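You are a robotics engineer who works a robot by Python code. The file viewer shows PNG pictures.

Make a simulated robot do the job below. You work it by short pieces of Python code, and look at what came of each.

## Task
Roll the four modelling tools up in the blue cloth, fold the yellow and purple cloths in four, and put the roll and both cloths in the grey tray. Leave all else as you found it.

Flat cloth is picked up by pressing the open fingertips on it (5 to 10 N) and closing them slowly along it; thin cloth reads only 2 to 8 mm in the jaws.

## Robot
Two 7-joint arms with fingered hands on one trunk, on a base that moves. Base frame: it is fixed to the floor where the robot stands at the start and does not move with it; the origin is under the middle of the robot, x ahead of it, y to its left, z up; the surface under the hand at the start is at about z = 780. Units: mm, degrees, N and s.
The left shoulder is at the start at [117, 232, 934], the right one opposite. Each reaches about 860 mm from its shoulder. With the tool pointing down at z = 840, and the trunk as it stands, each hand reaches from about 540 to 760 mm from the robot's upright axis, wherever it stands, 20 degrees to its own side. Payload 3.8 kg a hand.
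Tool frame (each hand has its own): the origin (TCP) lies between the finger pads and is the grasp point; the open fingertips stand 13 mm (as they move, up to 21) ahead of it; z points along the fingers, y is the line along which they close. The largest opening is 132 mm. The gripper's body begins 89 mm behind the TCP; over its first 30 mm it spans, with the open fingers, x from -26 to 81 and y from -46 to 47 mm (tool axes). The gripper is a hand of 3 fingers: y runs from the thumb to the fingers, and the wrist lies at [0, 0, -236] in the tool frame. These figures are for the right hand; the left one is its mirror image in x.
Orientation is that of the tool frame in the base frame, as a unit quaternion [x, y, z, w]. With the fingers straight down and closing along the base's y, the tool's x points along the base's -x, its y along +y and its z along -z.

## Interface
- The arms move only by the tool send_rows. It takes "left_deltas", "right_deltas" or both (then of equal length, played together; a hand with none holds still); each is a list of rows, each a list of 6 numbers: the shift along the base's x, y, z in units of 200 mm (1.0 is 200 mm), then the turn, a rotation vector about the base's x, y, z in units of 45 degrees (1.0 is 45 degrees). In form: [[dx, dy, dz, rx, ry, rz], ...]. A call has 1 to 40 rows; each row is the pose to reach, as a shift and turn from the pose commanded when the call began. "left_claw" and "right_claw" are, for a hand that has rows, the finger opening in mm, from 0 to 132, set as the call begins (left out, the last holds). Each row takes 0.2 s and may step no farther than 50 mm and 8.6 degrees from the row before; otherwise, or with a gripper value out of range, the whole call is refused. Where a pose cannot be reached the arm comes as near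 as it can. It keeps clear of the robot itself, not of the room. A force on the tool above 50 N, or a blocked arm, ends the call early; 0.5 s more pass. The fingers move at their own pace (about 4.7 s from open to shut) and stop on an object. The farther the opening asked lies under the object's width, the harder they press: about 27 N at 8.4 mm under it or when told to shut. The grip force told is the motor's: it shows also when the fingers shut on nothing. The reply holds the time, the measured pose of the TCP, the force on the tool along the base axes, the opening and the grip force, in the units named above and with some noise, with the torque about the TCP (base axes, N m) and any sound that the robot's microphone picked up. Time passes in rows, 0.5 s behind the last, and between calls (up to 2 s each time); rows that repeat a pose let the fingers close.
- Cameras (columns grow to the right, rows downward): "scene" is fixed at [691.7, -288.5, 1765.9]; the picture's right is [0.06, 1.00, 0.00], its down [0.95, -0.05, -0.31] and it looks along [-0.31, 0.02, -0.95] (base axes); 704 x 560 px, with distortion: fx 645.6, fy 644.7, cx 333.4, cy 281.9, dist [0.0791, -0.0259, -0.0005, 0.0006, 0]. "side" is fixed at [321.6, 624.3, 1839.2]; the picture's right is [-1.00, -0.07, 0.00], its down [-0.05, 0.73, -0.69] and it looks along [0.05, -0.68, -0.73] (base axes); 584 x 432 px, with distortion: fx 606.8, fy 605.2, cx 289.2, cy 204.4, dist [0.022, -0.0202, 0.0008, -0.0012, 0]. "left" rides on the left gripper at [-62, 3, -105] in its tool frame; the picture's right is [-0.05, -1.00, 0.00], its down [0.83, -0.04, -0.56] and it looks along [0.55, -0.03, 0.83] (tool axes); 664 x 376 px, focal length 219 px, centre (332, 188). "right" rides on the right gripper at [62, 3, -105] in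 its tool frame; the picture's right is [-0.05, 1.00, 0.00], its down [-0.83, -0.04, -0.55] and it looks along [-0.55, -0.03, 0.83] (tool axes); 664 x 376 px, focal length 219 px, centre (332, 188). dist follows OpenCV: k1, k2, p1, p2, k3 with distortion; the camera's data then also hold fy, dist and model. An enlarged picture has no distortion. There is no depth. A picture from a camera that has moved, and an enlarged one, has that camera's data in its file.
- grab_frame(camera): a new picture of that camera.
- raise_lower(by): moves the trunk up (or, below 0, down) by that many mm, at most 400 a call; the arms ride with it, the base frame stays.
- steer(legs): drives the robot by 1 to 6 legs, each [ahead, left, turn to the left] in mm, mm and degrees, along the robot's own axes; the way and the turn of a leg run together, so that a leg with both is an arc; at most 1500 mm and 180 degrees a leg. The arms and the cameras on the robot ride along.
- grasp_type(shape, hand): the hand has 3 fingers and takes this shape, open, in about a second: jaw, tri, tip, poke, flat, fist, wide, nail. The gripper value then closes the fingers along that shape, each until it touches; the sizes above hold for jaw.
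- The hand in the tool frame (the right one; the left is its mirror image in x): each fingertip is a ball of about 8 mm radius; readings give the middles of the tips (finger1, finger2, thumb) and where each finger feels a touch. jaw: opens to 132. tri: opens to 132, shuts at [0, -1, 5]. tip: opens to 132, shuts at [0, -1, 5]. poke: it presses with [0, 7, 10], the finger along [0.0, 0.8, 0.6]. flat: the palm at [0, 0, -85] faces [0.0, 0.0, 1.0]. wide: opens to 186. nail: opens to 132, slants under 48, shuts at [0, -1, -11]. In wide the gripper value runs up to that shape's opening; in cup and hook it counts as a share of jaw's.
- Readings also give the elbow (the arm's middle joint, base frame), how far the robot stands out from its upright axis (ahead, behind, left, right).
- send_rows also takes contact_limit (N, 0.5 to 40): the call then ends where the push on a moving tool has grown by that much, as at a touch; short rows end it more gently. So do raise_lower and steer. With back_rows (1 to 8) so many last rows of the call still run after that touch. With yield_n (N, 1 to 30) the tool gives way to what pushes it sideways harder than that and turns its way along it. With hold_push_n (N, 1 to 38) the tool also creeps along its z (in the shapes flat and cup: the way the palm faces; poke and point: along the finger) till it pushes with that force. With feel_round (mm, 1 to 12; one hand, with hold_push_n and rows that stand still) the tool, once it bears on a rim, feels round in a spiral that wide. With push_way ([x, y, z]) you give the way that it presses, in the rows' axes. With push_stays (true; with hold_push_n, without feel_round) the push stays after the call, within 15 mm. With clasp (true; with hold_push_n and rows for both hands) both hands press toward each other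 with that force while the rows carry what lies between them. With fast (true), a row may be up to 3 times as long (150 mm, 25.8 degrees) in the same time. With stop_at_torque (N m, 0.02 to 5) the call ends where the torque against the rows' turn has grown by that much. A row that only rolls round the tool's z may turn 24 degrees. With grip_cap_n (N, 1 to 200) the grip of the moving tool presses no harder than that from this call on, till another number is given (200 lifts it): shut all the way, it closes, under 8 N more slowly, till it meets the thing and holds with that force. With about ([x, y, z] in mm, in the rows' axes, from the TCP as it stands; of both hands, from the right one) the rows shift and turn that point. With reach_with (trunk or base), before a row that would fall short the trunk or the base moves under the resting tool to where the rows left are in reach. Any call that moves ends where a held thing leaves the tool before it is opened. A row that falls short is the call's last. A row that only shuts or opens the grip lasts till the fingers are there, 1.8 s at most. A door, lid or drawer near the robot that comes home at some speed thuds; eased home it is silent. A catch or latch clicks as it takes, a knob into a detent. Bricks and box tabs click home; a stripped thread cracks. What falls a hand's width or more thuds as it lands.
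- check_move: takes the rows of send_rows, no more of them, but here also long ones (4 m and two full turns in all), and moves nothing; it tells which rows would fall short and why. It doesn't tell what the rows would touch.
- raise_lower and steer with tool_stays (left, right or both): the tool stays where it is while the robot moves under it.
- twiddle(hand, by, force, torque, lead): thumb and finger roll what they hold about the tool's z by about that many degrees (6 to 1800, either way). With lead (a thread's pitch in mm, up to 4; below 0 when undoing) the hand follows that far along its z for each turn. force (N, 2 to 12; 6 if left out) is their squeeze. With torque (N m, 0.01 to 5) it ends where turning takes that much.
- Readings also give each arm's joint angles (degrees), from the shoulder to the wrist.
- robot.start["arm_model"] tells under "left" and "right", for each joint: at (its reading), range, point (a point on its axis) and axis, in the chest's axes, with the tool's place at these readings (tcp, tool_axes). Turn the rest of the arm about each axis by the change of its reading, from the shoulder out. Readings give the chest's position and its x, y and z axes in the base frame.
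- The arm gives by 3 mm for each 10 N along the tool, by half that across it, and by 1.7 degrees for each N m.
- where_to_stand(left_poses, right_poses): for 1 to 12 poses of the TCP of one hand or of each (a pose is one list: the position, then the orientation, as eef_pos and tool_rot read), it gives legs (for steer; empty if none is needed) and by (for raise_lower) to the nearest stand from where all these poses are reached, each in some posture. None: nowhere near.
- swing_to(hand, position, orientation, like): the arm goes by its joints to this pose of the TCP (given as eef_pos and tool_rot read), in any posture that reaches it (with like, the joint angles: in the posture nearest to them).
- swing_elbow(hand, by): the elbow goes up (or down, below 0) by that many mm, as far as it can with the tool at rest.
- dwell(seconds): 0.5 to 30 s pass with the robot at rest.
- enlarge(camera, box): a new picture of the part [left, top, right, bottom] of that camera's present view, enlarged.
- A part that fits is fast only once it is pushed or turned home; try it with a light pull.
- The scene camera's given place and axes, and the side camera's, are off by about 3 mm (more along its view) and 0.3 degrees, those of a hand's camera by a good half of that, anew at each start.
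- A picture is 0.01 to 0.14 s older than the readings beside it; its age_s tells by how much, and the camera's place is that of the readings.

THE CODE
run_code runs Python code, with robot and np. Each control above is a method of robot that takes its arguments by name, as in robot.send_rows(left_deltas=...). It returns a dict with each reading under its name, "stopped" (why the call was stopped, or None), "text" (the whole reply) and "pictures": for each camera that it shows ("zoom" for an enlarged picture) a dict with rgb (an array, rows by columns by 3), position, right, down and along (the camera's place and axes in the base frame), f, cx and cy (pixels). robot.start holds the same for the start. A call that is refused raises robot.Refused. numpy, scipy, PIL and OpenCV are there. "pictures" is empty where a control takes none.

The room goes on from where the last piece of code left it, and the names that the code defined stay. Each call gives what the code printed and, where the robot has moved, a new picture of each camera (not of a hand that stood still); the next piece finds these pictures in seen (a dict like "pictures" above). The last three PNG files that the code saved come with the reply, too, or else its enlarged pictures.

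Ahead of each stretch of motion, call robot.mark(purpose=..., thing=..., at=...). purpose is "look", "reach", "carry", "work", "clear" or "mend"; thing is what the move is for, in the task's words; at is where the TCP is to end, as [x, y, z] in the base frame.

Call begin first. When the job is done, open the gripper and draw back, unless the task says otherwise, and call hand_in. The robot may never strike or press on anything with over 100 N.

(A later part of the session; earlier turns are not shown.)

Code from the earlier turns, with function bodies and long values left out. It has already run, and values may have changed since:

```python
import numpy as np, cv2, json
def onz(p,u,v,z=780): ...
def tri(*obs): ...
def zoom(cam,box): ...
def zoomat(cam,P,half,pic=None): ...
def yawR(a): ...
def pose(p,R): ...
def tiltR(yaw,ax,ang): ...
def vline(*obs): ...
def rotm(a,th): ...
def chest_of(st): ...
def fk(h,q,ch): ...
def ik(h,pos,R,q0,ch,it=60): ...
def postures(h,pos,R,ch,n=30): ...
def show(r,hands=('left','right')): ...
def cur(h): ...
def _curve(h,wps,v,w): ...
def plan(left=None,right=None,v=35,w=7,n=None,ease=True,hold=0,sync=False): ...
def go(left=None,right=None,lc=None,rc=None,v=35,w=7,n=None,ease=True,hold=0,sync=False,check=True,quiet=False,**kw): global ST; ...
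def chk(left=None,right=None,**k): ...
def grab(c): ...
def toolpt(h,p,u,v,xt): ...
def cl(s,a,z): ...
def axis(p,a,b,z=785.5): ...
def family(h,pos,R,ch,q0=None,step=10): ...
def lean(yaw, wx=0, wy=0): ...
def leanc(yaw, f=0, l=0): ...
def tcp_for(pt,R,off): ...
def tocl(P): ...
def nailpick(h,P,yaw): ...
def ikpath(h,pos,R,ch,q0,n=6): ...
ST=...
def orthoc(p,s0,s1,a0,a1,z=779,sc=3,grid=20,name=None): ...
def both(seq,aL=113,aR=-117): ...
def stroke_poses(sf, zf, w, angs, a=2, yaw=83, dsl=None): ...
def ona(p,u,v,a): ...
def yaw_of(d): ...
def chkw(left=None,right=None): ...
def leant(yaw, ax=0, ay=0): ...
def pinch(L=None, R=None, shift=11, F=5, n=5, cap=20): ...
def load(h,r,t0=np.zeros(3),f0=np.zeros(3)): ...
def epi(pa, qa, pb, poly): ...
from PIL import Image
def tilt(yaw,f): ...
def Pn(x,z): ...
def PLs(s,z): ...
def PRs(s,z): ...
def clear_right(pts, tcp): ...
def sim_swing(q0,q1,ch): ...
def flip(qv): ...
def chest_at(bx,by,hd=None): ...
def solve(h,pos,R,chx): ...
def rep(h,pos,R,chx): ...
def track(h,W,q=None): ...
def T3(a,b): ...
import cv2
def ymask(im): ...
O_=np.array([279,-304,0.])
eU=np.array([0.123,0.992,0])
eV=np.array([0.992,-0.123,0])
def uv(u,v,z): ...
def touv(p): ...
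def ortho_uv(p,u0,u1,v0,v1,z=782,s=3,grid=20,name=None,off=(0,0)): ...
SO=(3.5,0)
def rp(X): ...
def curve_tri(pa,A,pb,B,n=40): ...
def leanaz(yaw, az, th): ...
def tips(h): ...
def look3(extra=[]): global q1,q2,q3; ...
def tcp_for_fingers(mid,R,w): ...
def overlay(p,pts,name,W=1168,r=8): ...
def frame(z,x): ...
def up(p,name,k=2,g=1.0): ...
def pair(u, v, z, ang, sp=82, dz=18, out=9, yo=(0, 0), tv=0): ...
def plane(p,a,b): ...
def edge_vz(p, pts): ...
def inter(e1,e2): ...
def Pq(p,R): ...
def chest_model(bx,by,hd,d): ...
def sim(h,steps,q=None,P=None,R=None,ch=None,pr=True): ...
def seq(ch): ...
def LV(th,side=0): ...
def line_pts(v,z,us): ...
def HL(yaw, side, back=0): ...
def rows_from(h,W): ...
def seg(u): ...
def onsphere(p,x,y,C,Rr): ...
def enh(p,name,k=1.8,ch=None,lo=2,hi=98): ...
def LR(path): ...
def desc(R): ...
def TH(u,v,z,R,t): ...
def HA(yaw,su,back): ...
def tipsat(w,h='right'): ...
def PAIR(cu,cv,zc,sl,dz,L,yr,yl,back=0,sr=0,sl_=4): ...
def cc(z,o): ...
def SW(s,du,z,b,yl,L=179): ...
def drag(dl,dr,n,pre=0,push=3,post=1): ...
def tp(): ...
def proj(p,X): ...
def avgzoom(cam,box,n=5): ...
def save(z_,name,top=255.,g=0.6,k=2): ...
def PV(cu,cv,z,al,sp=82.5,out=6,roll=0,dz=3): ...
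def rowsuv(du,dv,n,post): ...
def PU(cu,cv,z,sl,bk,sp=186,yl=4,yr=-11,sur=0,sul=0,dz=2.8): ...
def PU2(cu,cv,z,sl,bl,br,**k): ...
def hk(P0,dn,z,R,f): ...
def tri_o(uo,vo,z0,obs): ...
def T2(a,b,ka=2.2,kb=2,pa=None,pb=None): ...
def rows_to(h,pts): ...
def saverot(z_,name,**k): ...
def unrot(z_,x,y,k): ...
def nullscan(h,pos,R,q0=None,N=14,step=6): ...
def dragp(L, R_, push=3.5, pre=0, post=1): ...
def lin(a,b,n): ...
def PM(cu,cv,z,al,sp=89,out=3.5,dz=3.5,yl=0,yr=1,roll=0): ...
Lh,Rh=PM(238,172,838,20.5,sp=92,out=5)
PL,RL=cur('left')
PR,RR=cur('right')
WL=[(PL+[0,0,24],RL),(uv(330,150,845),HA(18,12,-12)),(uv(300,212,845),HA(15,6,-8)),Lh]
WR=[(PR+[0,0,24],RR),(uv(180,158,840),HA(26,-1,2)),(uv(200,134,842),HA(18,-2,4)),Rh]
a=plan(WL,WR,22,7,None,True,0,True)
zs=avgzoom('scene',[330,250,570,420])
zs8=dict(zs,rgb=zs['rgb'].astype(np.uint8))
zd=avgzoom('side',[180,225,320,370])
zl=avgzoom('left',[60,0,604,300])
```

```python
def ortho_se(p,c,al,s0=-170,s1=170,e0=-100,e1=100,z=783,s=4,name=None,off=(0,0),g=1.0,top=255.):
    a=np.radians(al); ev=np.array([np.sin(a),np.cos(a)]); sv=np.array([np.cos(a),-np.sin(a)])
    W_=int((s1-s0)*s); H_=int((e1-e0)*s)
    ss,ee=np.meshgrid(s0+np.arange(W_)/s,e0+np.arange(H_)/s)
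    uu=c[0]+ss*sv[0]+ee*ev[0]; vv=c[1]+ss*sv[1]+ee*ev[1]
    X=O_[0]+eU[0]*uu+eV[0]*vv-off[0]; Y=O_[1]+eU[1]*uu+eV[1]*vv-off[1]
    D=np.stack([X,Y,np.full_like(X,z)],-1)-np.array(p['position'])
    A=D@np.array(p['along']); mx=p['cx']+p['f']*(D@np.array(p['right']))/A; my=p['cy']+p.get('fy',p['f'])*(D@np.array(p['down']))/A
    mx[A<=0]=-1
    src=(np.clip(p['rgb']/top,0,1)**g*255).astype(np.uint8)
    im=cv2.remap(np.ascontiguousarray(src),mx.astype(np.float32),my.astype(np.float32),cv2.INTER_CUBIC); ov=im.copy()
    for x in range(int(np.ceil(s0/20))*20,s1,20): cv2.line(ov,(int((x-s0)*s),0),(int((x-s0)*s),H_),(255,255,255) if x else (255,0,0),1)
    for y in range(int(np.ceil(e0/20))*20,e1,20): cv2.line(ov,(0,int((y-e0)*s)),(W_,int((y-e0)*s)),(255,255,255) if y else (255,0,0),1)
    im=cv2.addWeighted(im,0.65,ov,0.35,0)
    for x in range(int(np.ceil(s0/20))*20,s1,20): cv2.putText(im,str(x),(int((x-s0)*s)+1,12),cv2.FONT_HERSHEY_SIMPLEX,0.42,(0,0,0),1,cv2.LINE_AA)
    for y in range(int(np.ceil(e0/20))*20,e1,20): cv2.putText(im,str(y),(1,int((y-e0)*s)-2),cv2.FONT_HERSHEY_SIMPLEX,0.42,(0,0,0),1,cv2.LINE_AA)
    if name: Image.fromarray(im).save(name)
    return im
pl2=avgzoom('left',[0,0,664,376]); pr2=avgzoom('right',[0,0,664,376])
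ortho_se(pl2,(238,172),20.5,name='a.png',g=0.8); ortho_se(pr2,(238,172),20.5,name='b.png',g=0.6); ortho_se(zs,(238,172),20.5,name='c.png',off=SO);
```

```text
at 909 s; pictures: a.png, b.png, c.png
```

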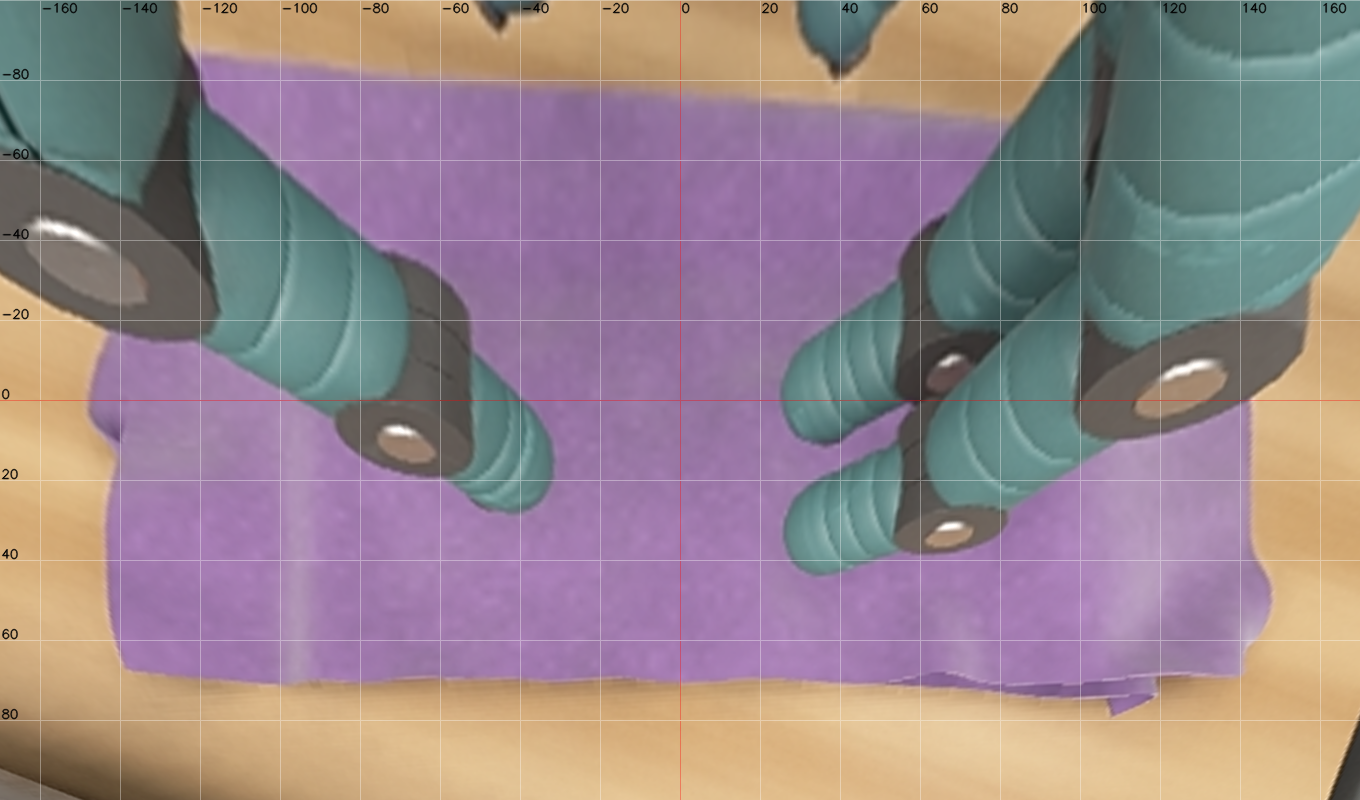

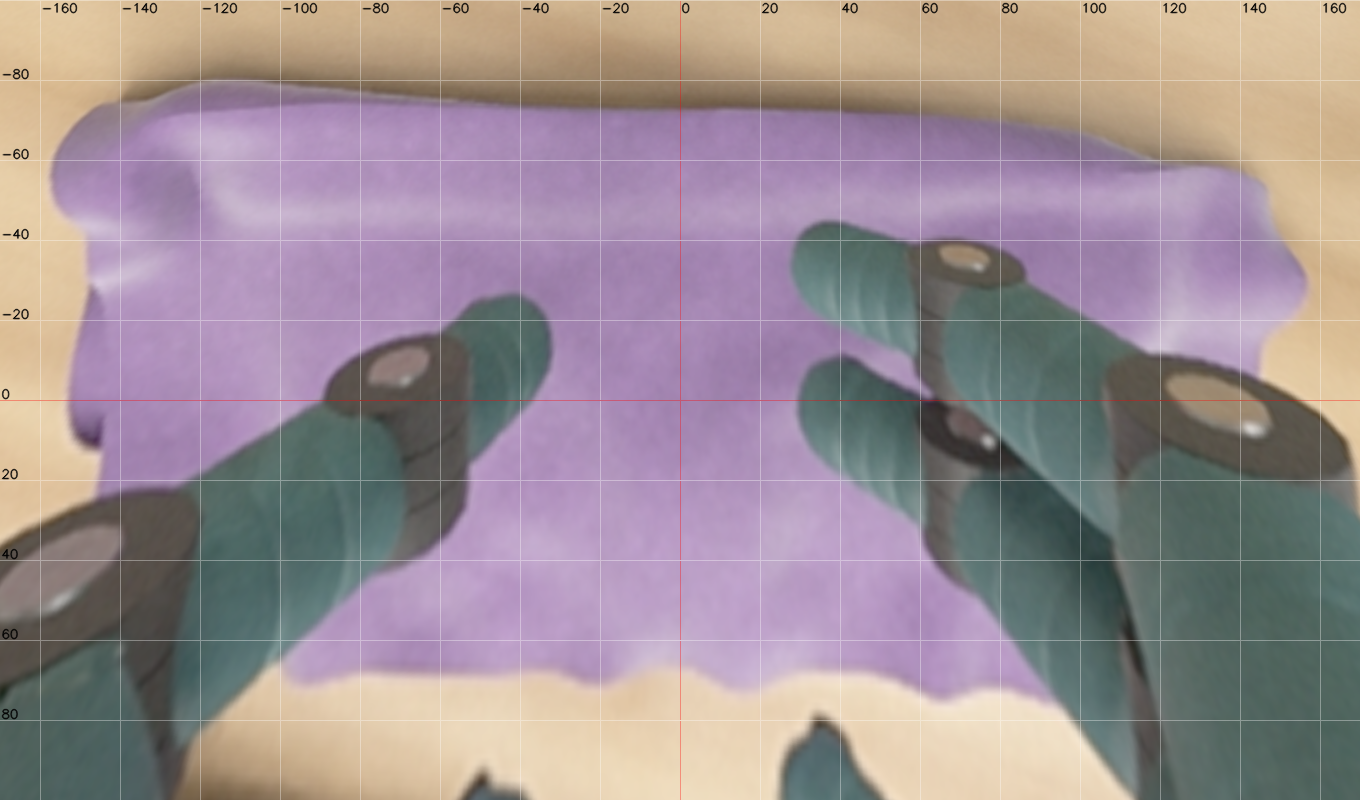

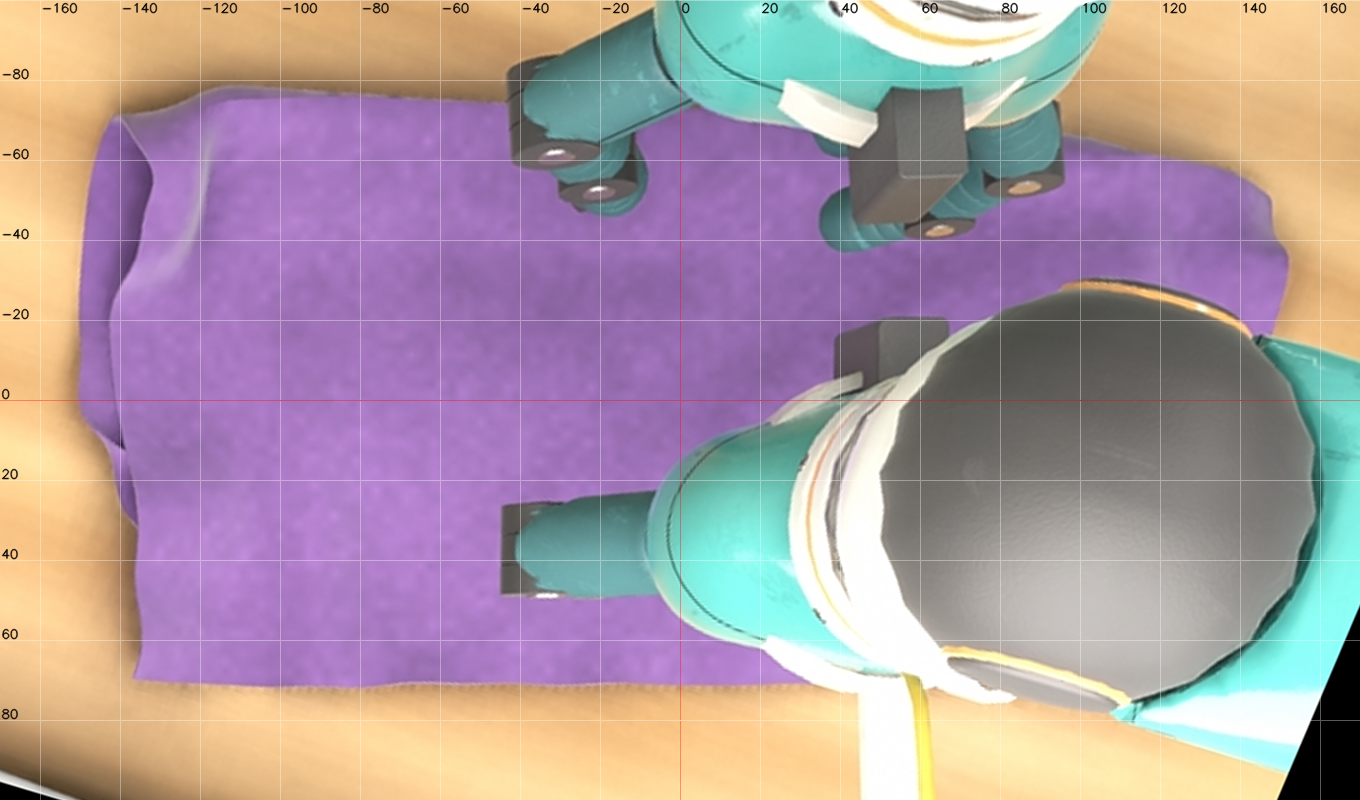

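```python
a_=np.radians(20.5); e_=np.array([np.sin(a_),np.cos(a_)]); s_=np.array([np.cos(a_),-np.sin(a_)])
c_=np.array([238,172])-3*e_-0.5*s_
Lp,Rp=PM(*c_,797,20.0,sp=88,out=3.5,yl=0.5,yr=1.5)
r=go(left=[Lp],right=[Rp],v=10,w=7,sync=True)
Z6=[0.]*6
r=robot.send_rows(left_deltas=[Z6]*8,right_deltas=[Z6]*8,hold_push_n=6,push_way=[0,0,-1]); ST.update(r); show(r); tp()
print([l for l in r['text'].split('\n') if 'touch' in l])
```

```text
t 910.0 stopped None
left pos [519.4, -80.0, 796.1] z [-0.06 -0.01 -1.  ] y [-0.23  0.97  0.  ] w 41.0 gf 0.0 F [-0.7, -0.1, -0.6] elb [531.0, 222.1, 1030.0] q [121, 40, -75, 97, -83, 89, 18]
right pos [433.5, -99.9, 799.0] z [ 0.06  0.02 -1.  ] y [-0.25  0.97  0.  ] w 40.3 gf 0.1 F [-0.7, 0.2, -0.1] elb [385.0, -400.0, 1056.0] q [122, 56, -78, 129, -87, 84, 165]
  >> ["left joints allow a turn about the tool's z of: [190.0, -150.0]", "right joints allow a turn about the tool's z of: [0.0, -330.0]", 'stops so far: 2']
t 911.8 stopped None
left pos [519.3, -79.7, 793.3] z [-0.06 -0.01 -1.  ] y [-0.23  0.97  0.01] w 40.3 gf 0.0 F [-0.3, 0.9, 7.9] elb [531.1, 221.1, 1029.1] q [121, 39, -76, 97, -83, 89, 18]
right pos [433.1, -98.9, 795.8] z [ 0.06  0.02 -1.  ] y [-0.25  0.97  0.01] w 40.0 gf 0.0 F [-0.3, 0.5, 7.6] elb [384.9, -400.0, 1054.1] q [122, 56, -78, 129, -87, 84, 165]
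left [[282.9, 212.1, 787.6], [274.1, 189.9, 789.4], [224.5, 220.5, 789.6]]
right [[243.4, 107.3, 789.9], [252.7, 129.1, 791.5], [196.0, 138.2, 792.0]]
[]
at 912 s; pictures: scene, right, left, side
```

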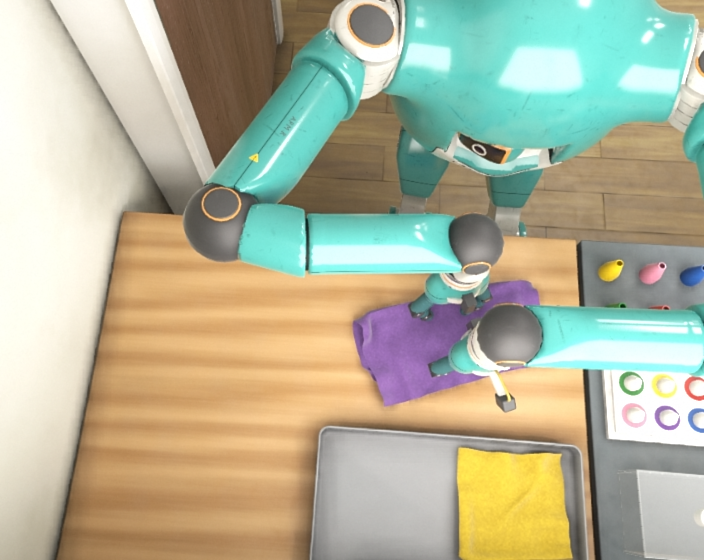

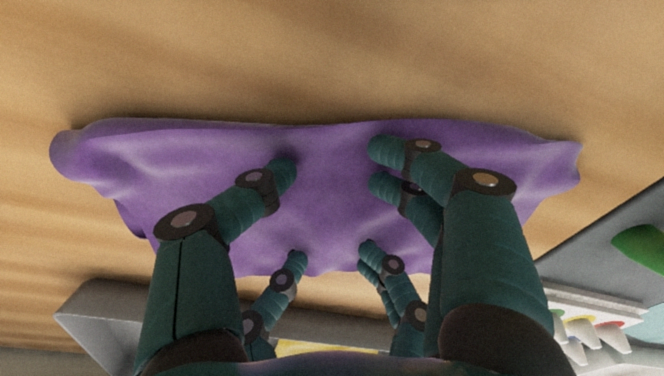

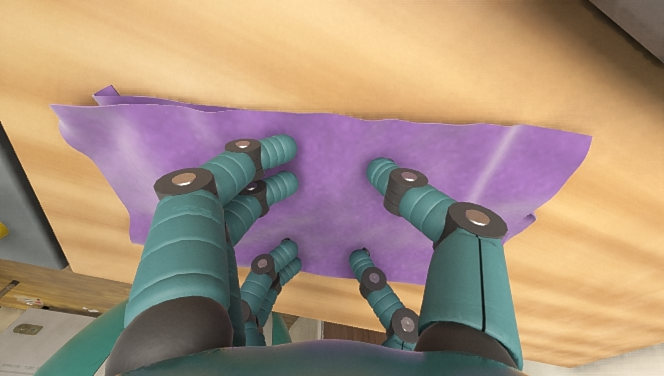

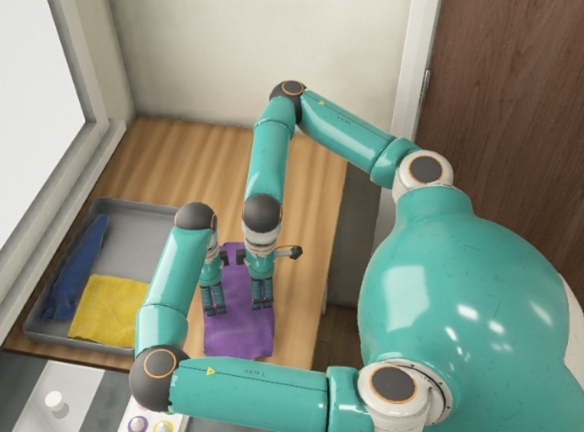

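```python
r=robot.send_rows(left_deltas=[Z6]*12,right_deltas=[Z6]*12,left_claw=0,right_claw=0,hold_push_n=6,push_way=[0,0,-1],grip_cap_n=20); ST.update(r); show(r); tp()
for h in('left','right'): print(h,r[h+'_fingertips'])
zl=avgzoom('left',[160,40,504,290]); save(zl,'a.png',k=2,g=0.8)
zr=avgzoom('right',[160,40,504,290]); save(zr,'b.png',k=2,g=0.6)
```

```text
t 916.7 stopped None
left pos [518.3, -80.2, 793.0] z [-0.06 -0.01 -1.  ] y [-0.23  0.97  0.  ] w 0.0 gf 20.4 F [-0.7, -0.8, 4.6] elb [530.8, 221.8, 1028.1] q [121, 40, -75, 97, -84, 89, 19]
right pos [433.9, -99.9, 795.7] z [ 0.06  0.02 -1.  ] y [-0.25  0.97  0.  ] w 0.0 gf 20.1 F [-0.8, -0.5, 5.8] elb [386.1, -399.7, 1053.9] q [122, 56, -78, 129, -88, 84, 165]
left [[262.6, 218.4, 787.0], [254.2, 195.8, 788.1], [244.7, 212.3, 788.7]]
right [[222.7, 115.0, 790.9], [229.8, 138.3, 791.2], [216.1, 130.3, 791.5]]
left [[-12.2, 7.5, 5.3], [11.9, 7.5, 5.6], [-0.2, -7.2, 4.3]]
right [[12.5, 6.0, 4.0], [-11.8, 4.2, 5.3], [0.6, -5.7, 4.2]]
at 917 s; pictures: scene, right, left, side, a.png, b.png
```

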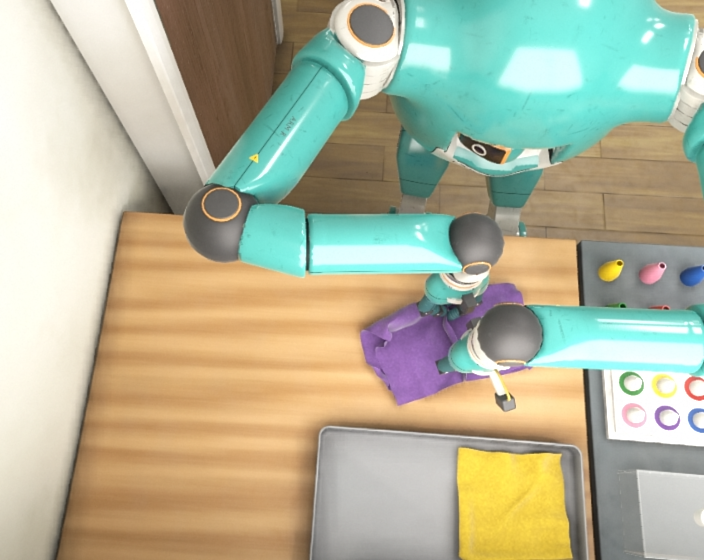

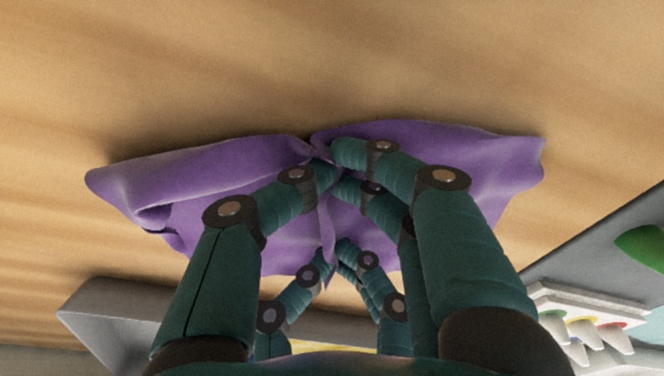

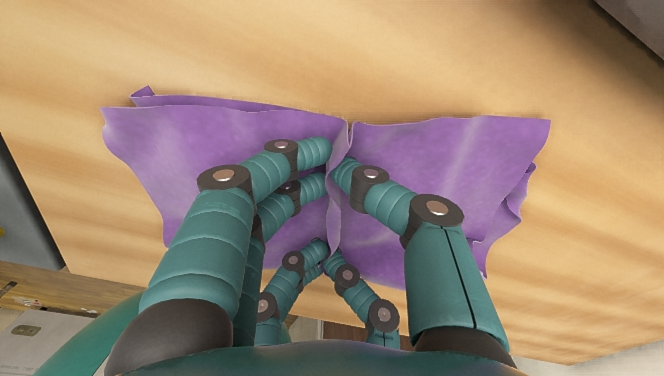

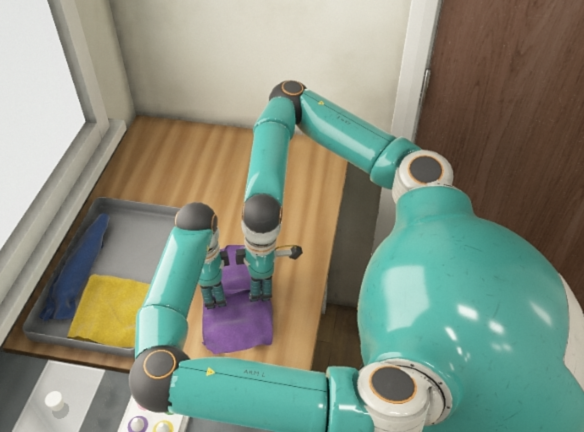

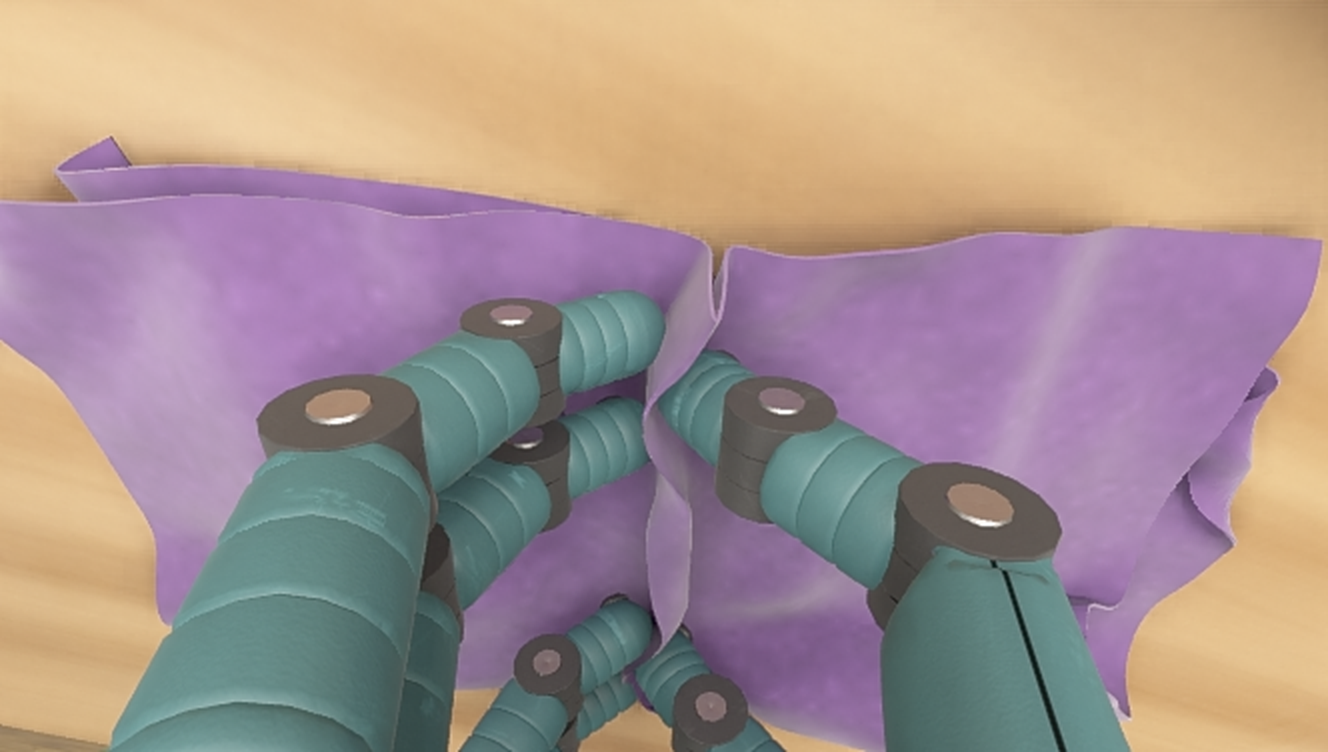

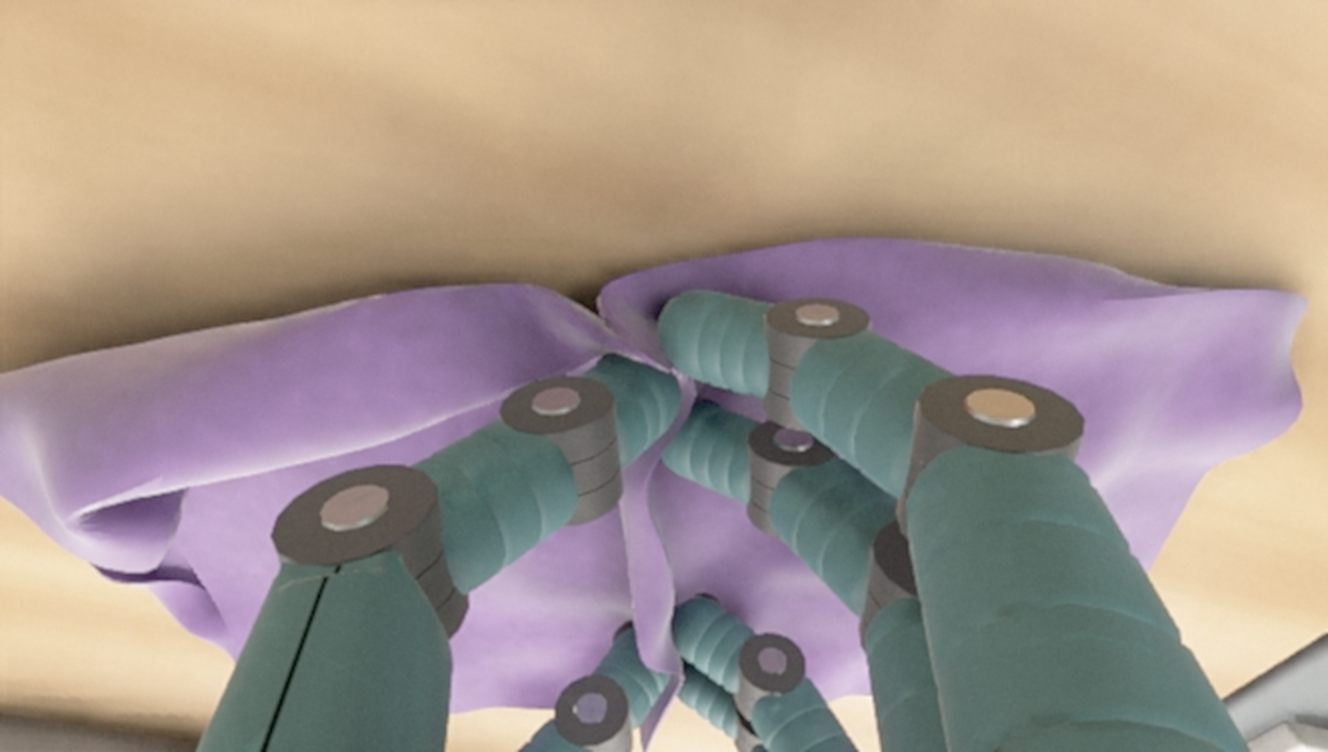

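```python
zs=avgzoom('scene',[345,280,465,415]); save(zs,'a.png',k=2,g=0.9)
zr=avgzoom('right',[60,100,360,290]); save(zr,'b.png',k=2.2,g=0.6)
zd=avgzoom('side',[190,230,300,360]); save(zd,'c.png',k=2.4,g=0.7)
```

```text
at 917 s; pictures: a.png, b.png, c.png
```

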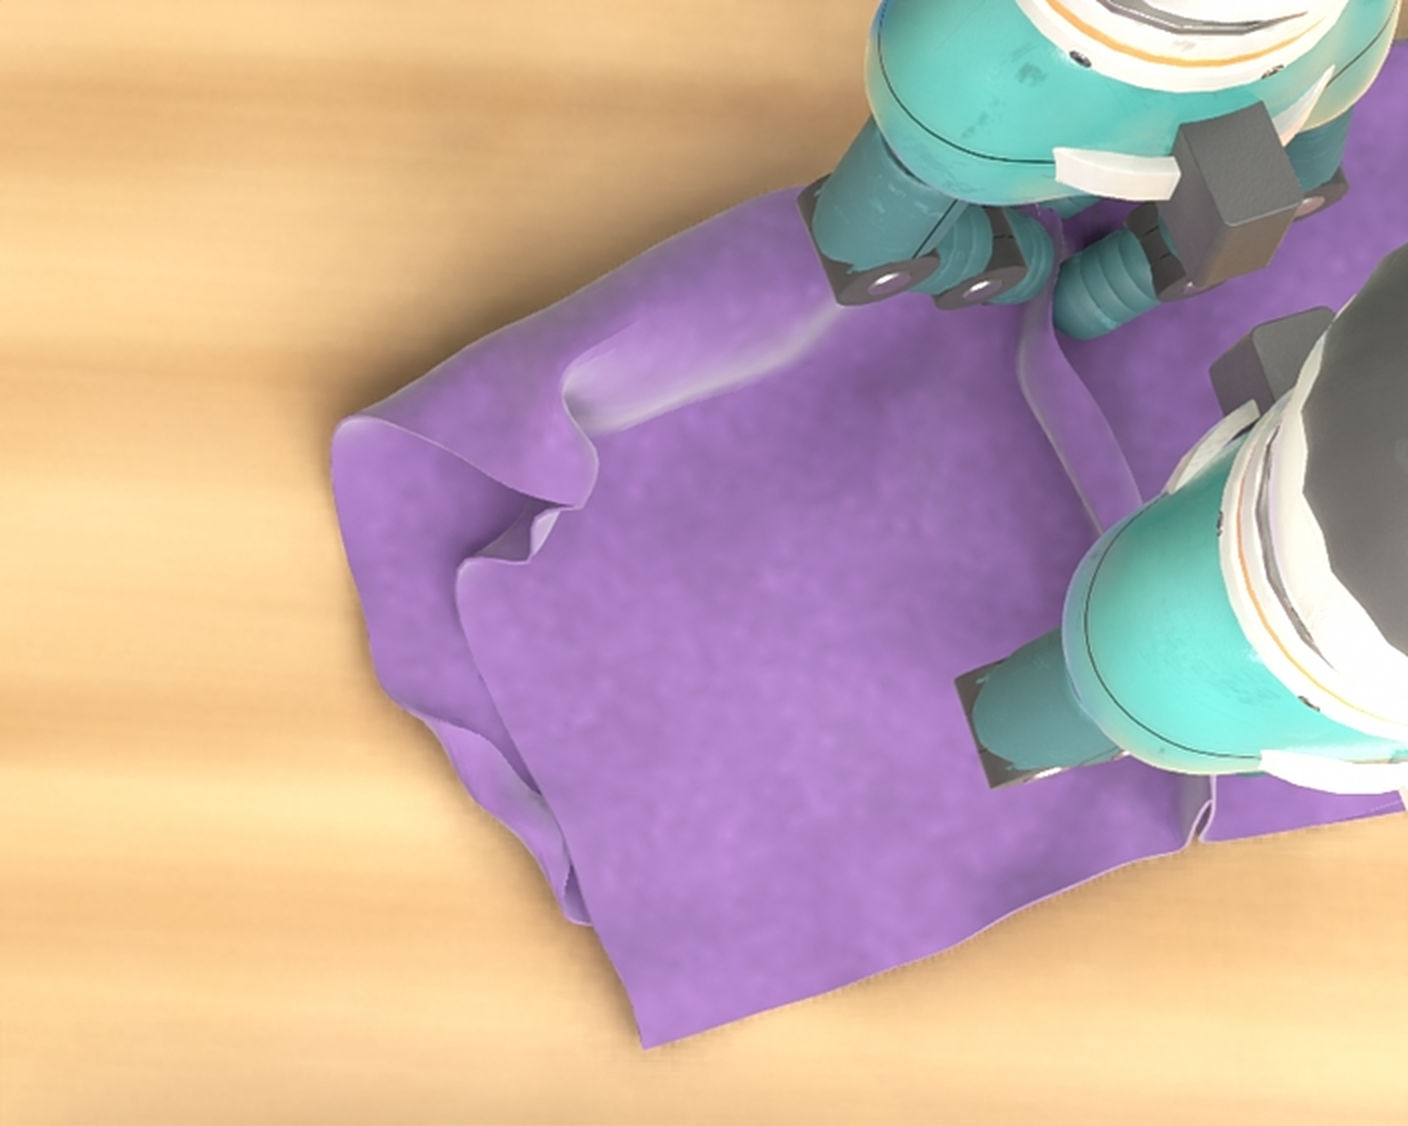

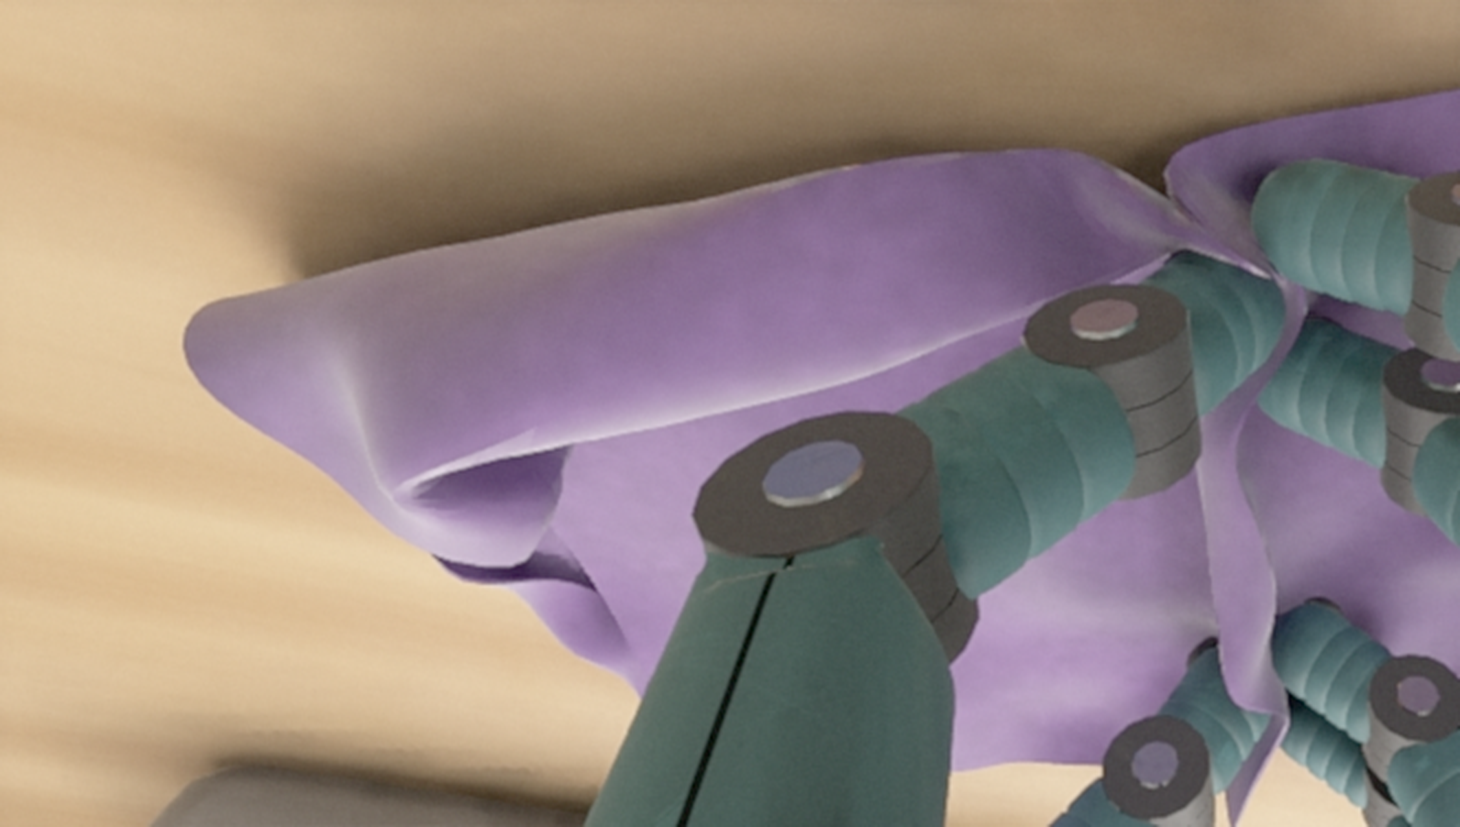

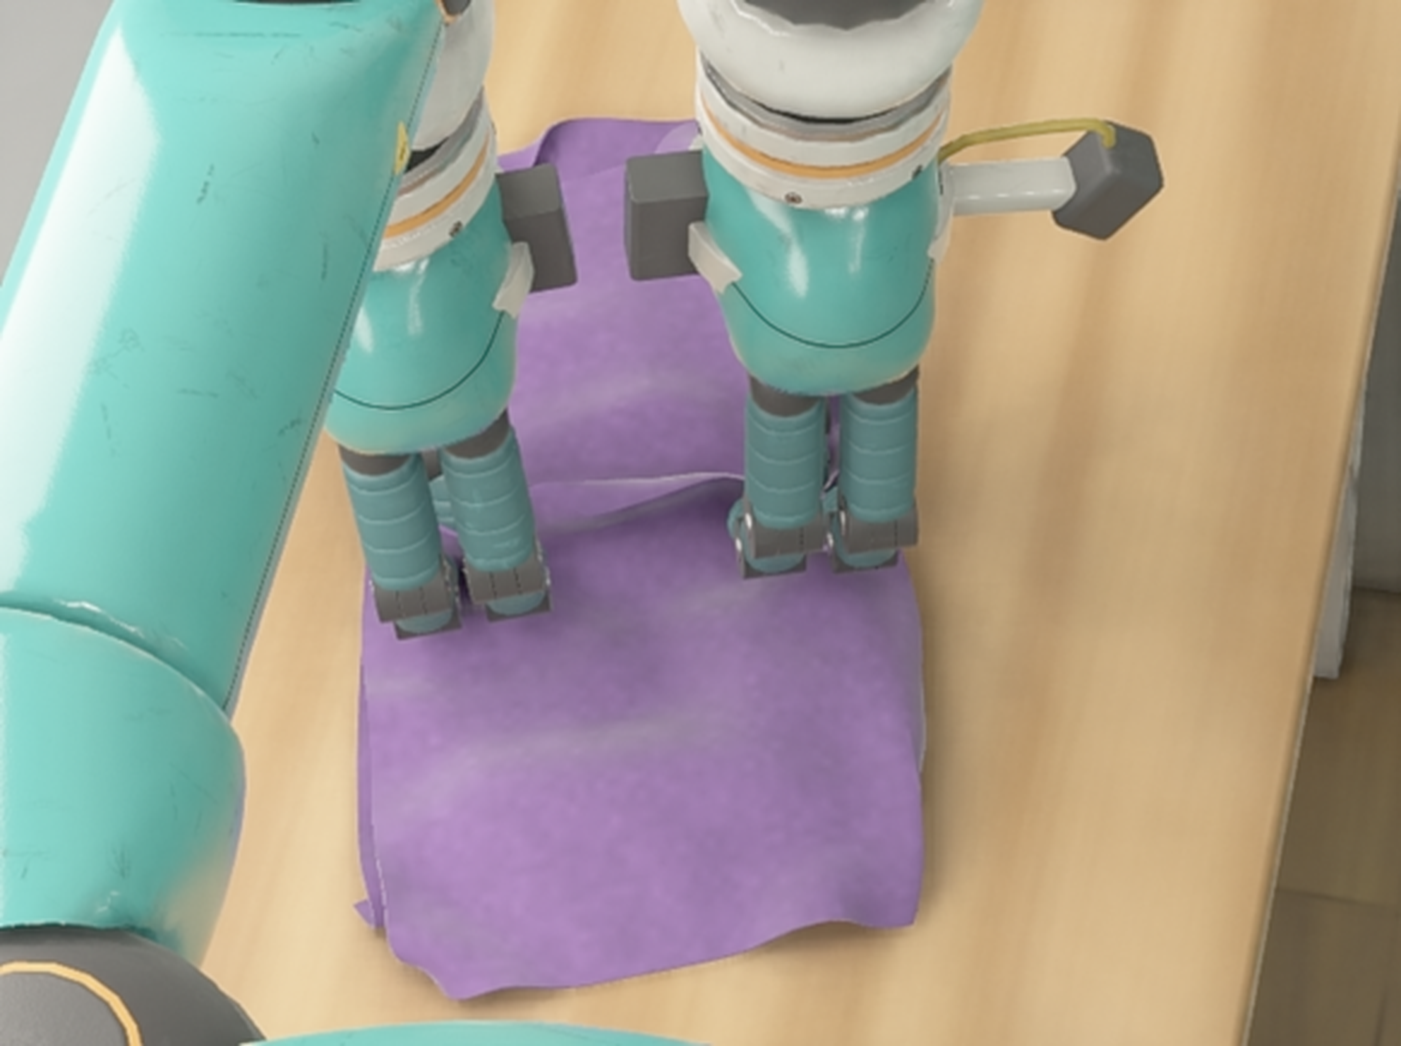

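```python
robot.mark(purpose='work',thing='purple cloth',at=[float(x) for x in uv(*c_,958)])
Ws=[PM(*c_,z,20.0,sp=sp,out=o,yl=0.5,yr=1.5) for z,sp,o in [(815,86.5,3.5),(880,85,4),(955,85,4)]]
r=go(left=[w[0] for w in Ws],right=[w[1] for w in Ws],v=12,w=7,sync=True,hold=3)
for h in('left','right'): print(h,r[h+'_fingertips'])
zl=avgzoom('left',[160,0,504,250]); save(zl,'a.png',k=2,g=0.8)
zr=avgzoom('right',[160,0,504,250]); save(zr,'b.png',k=2,g=0.6)
zd=avgzoom('side',[170,210,320,330]); save(zd,'c.png',k=2.4,g=0.7)
```

```text
t 920.3 stopped None
left pos [518.1, -80.7, 949.8] z [-0.07 -0.02 -1.  ] y [-0.23  0.97 -0.  ] w 0.0 gf 19.6 F [-0.8, -0.3, -0.9] elb [517.1, 212.0, 1107.0] q [134, 40, -66, 89, -70, 103, 17]
right pos [434.0, -100.0, 954.3] z [ 0.07  0.02 -1.  ] y [-0.25  0.97 -0.  ] w 0.0 gf 20.2 F [-0.1, 0.3, -0.4] elb [364.8, -393.1, 1135.0] q [137, 59, -66, 120, -66, 96, 160]
  >> ["left joints allow a turn about the tool's z of: [190.0, -170.0]", "right joints allow a turn about the tool's z of: [20.0, -330.0]", 'stops so far: 2']
left [[-12.6, 8.8, 5.8], [11.2, 6.5, 5.1], [0.7, -6.7, 3.5]]
right [[12.0, 6.5, 4.0], [-11.8, 4.2, 5.3], [-0.2, -5.0, 3.3]]
at 921 s; pictures: scene, right, left, side, a.png, b.png, c.png
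```

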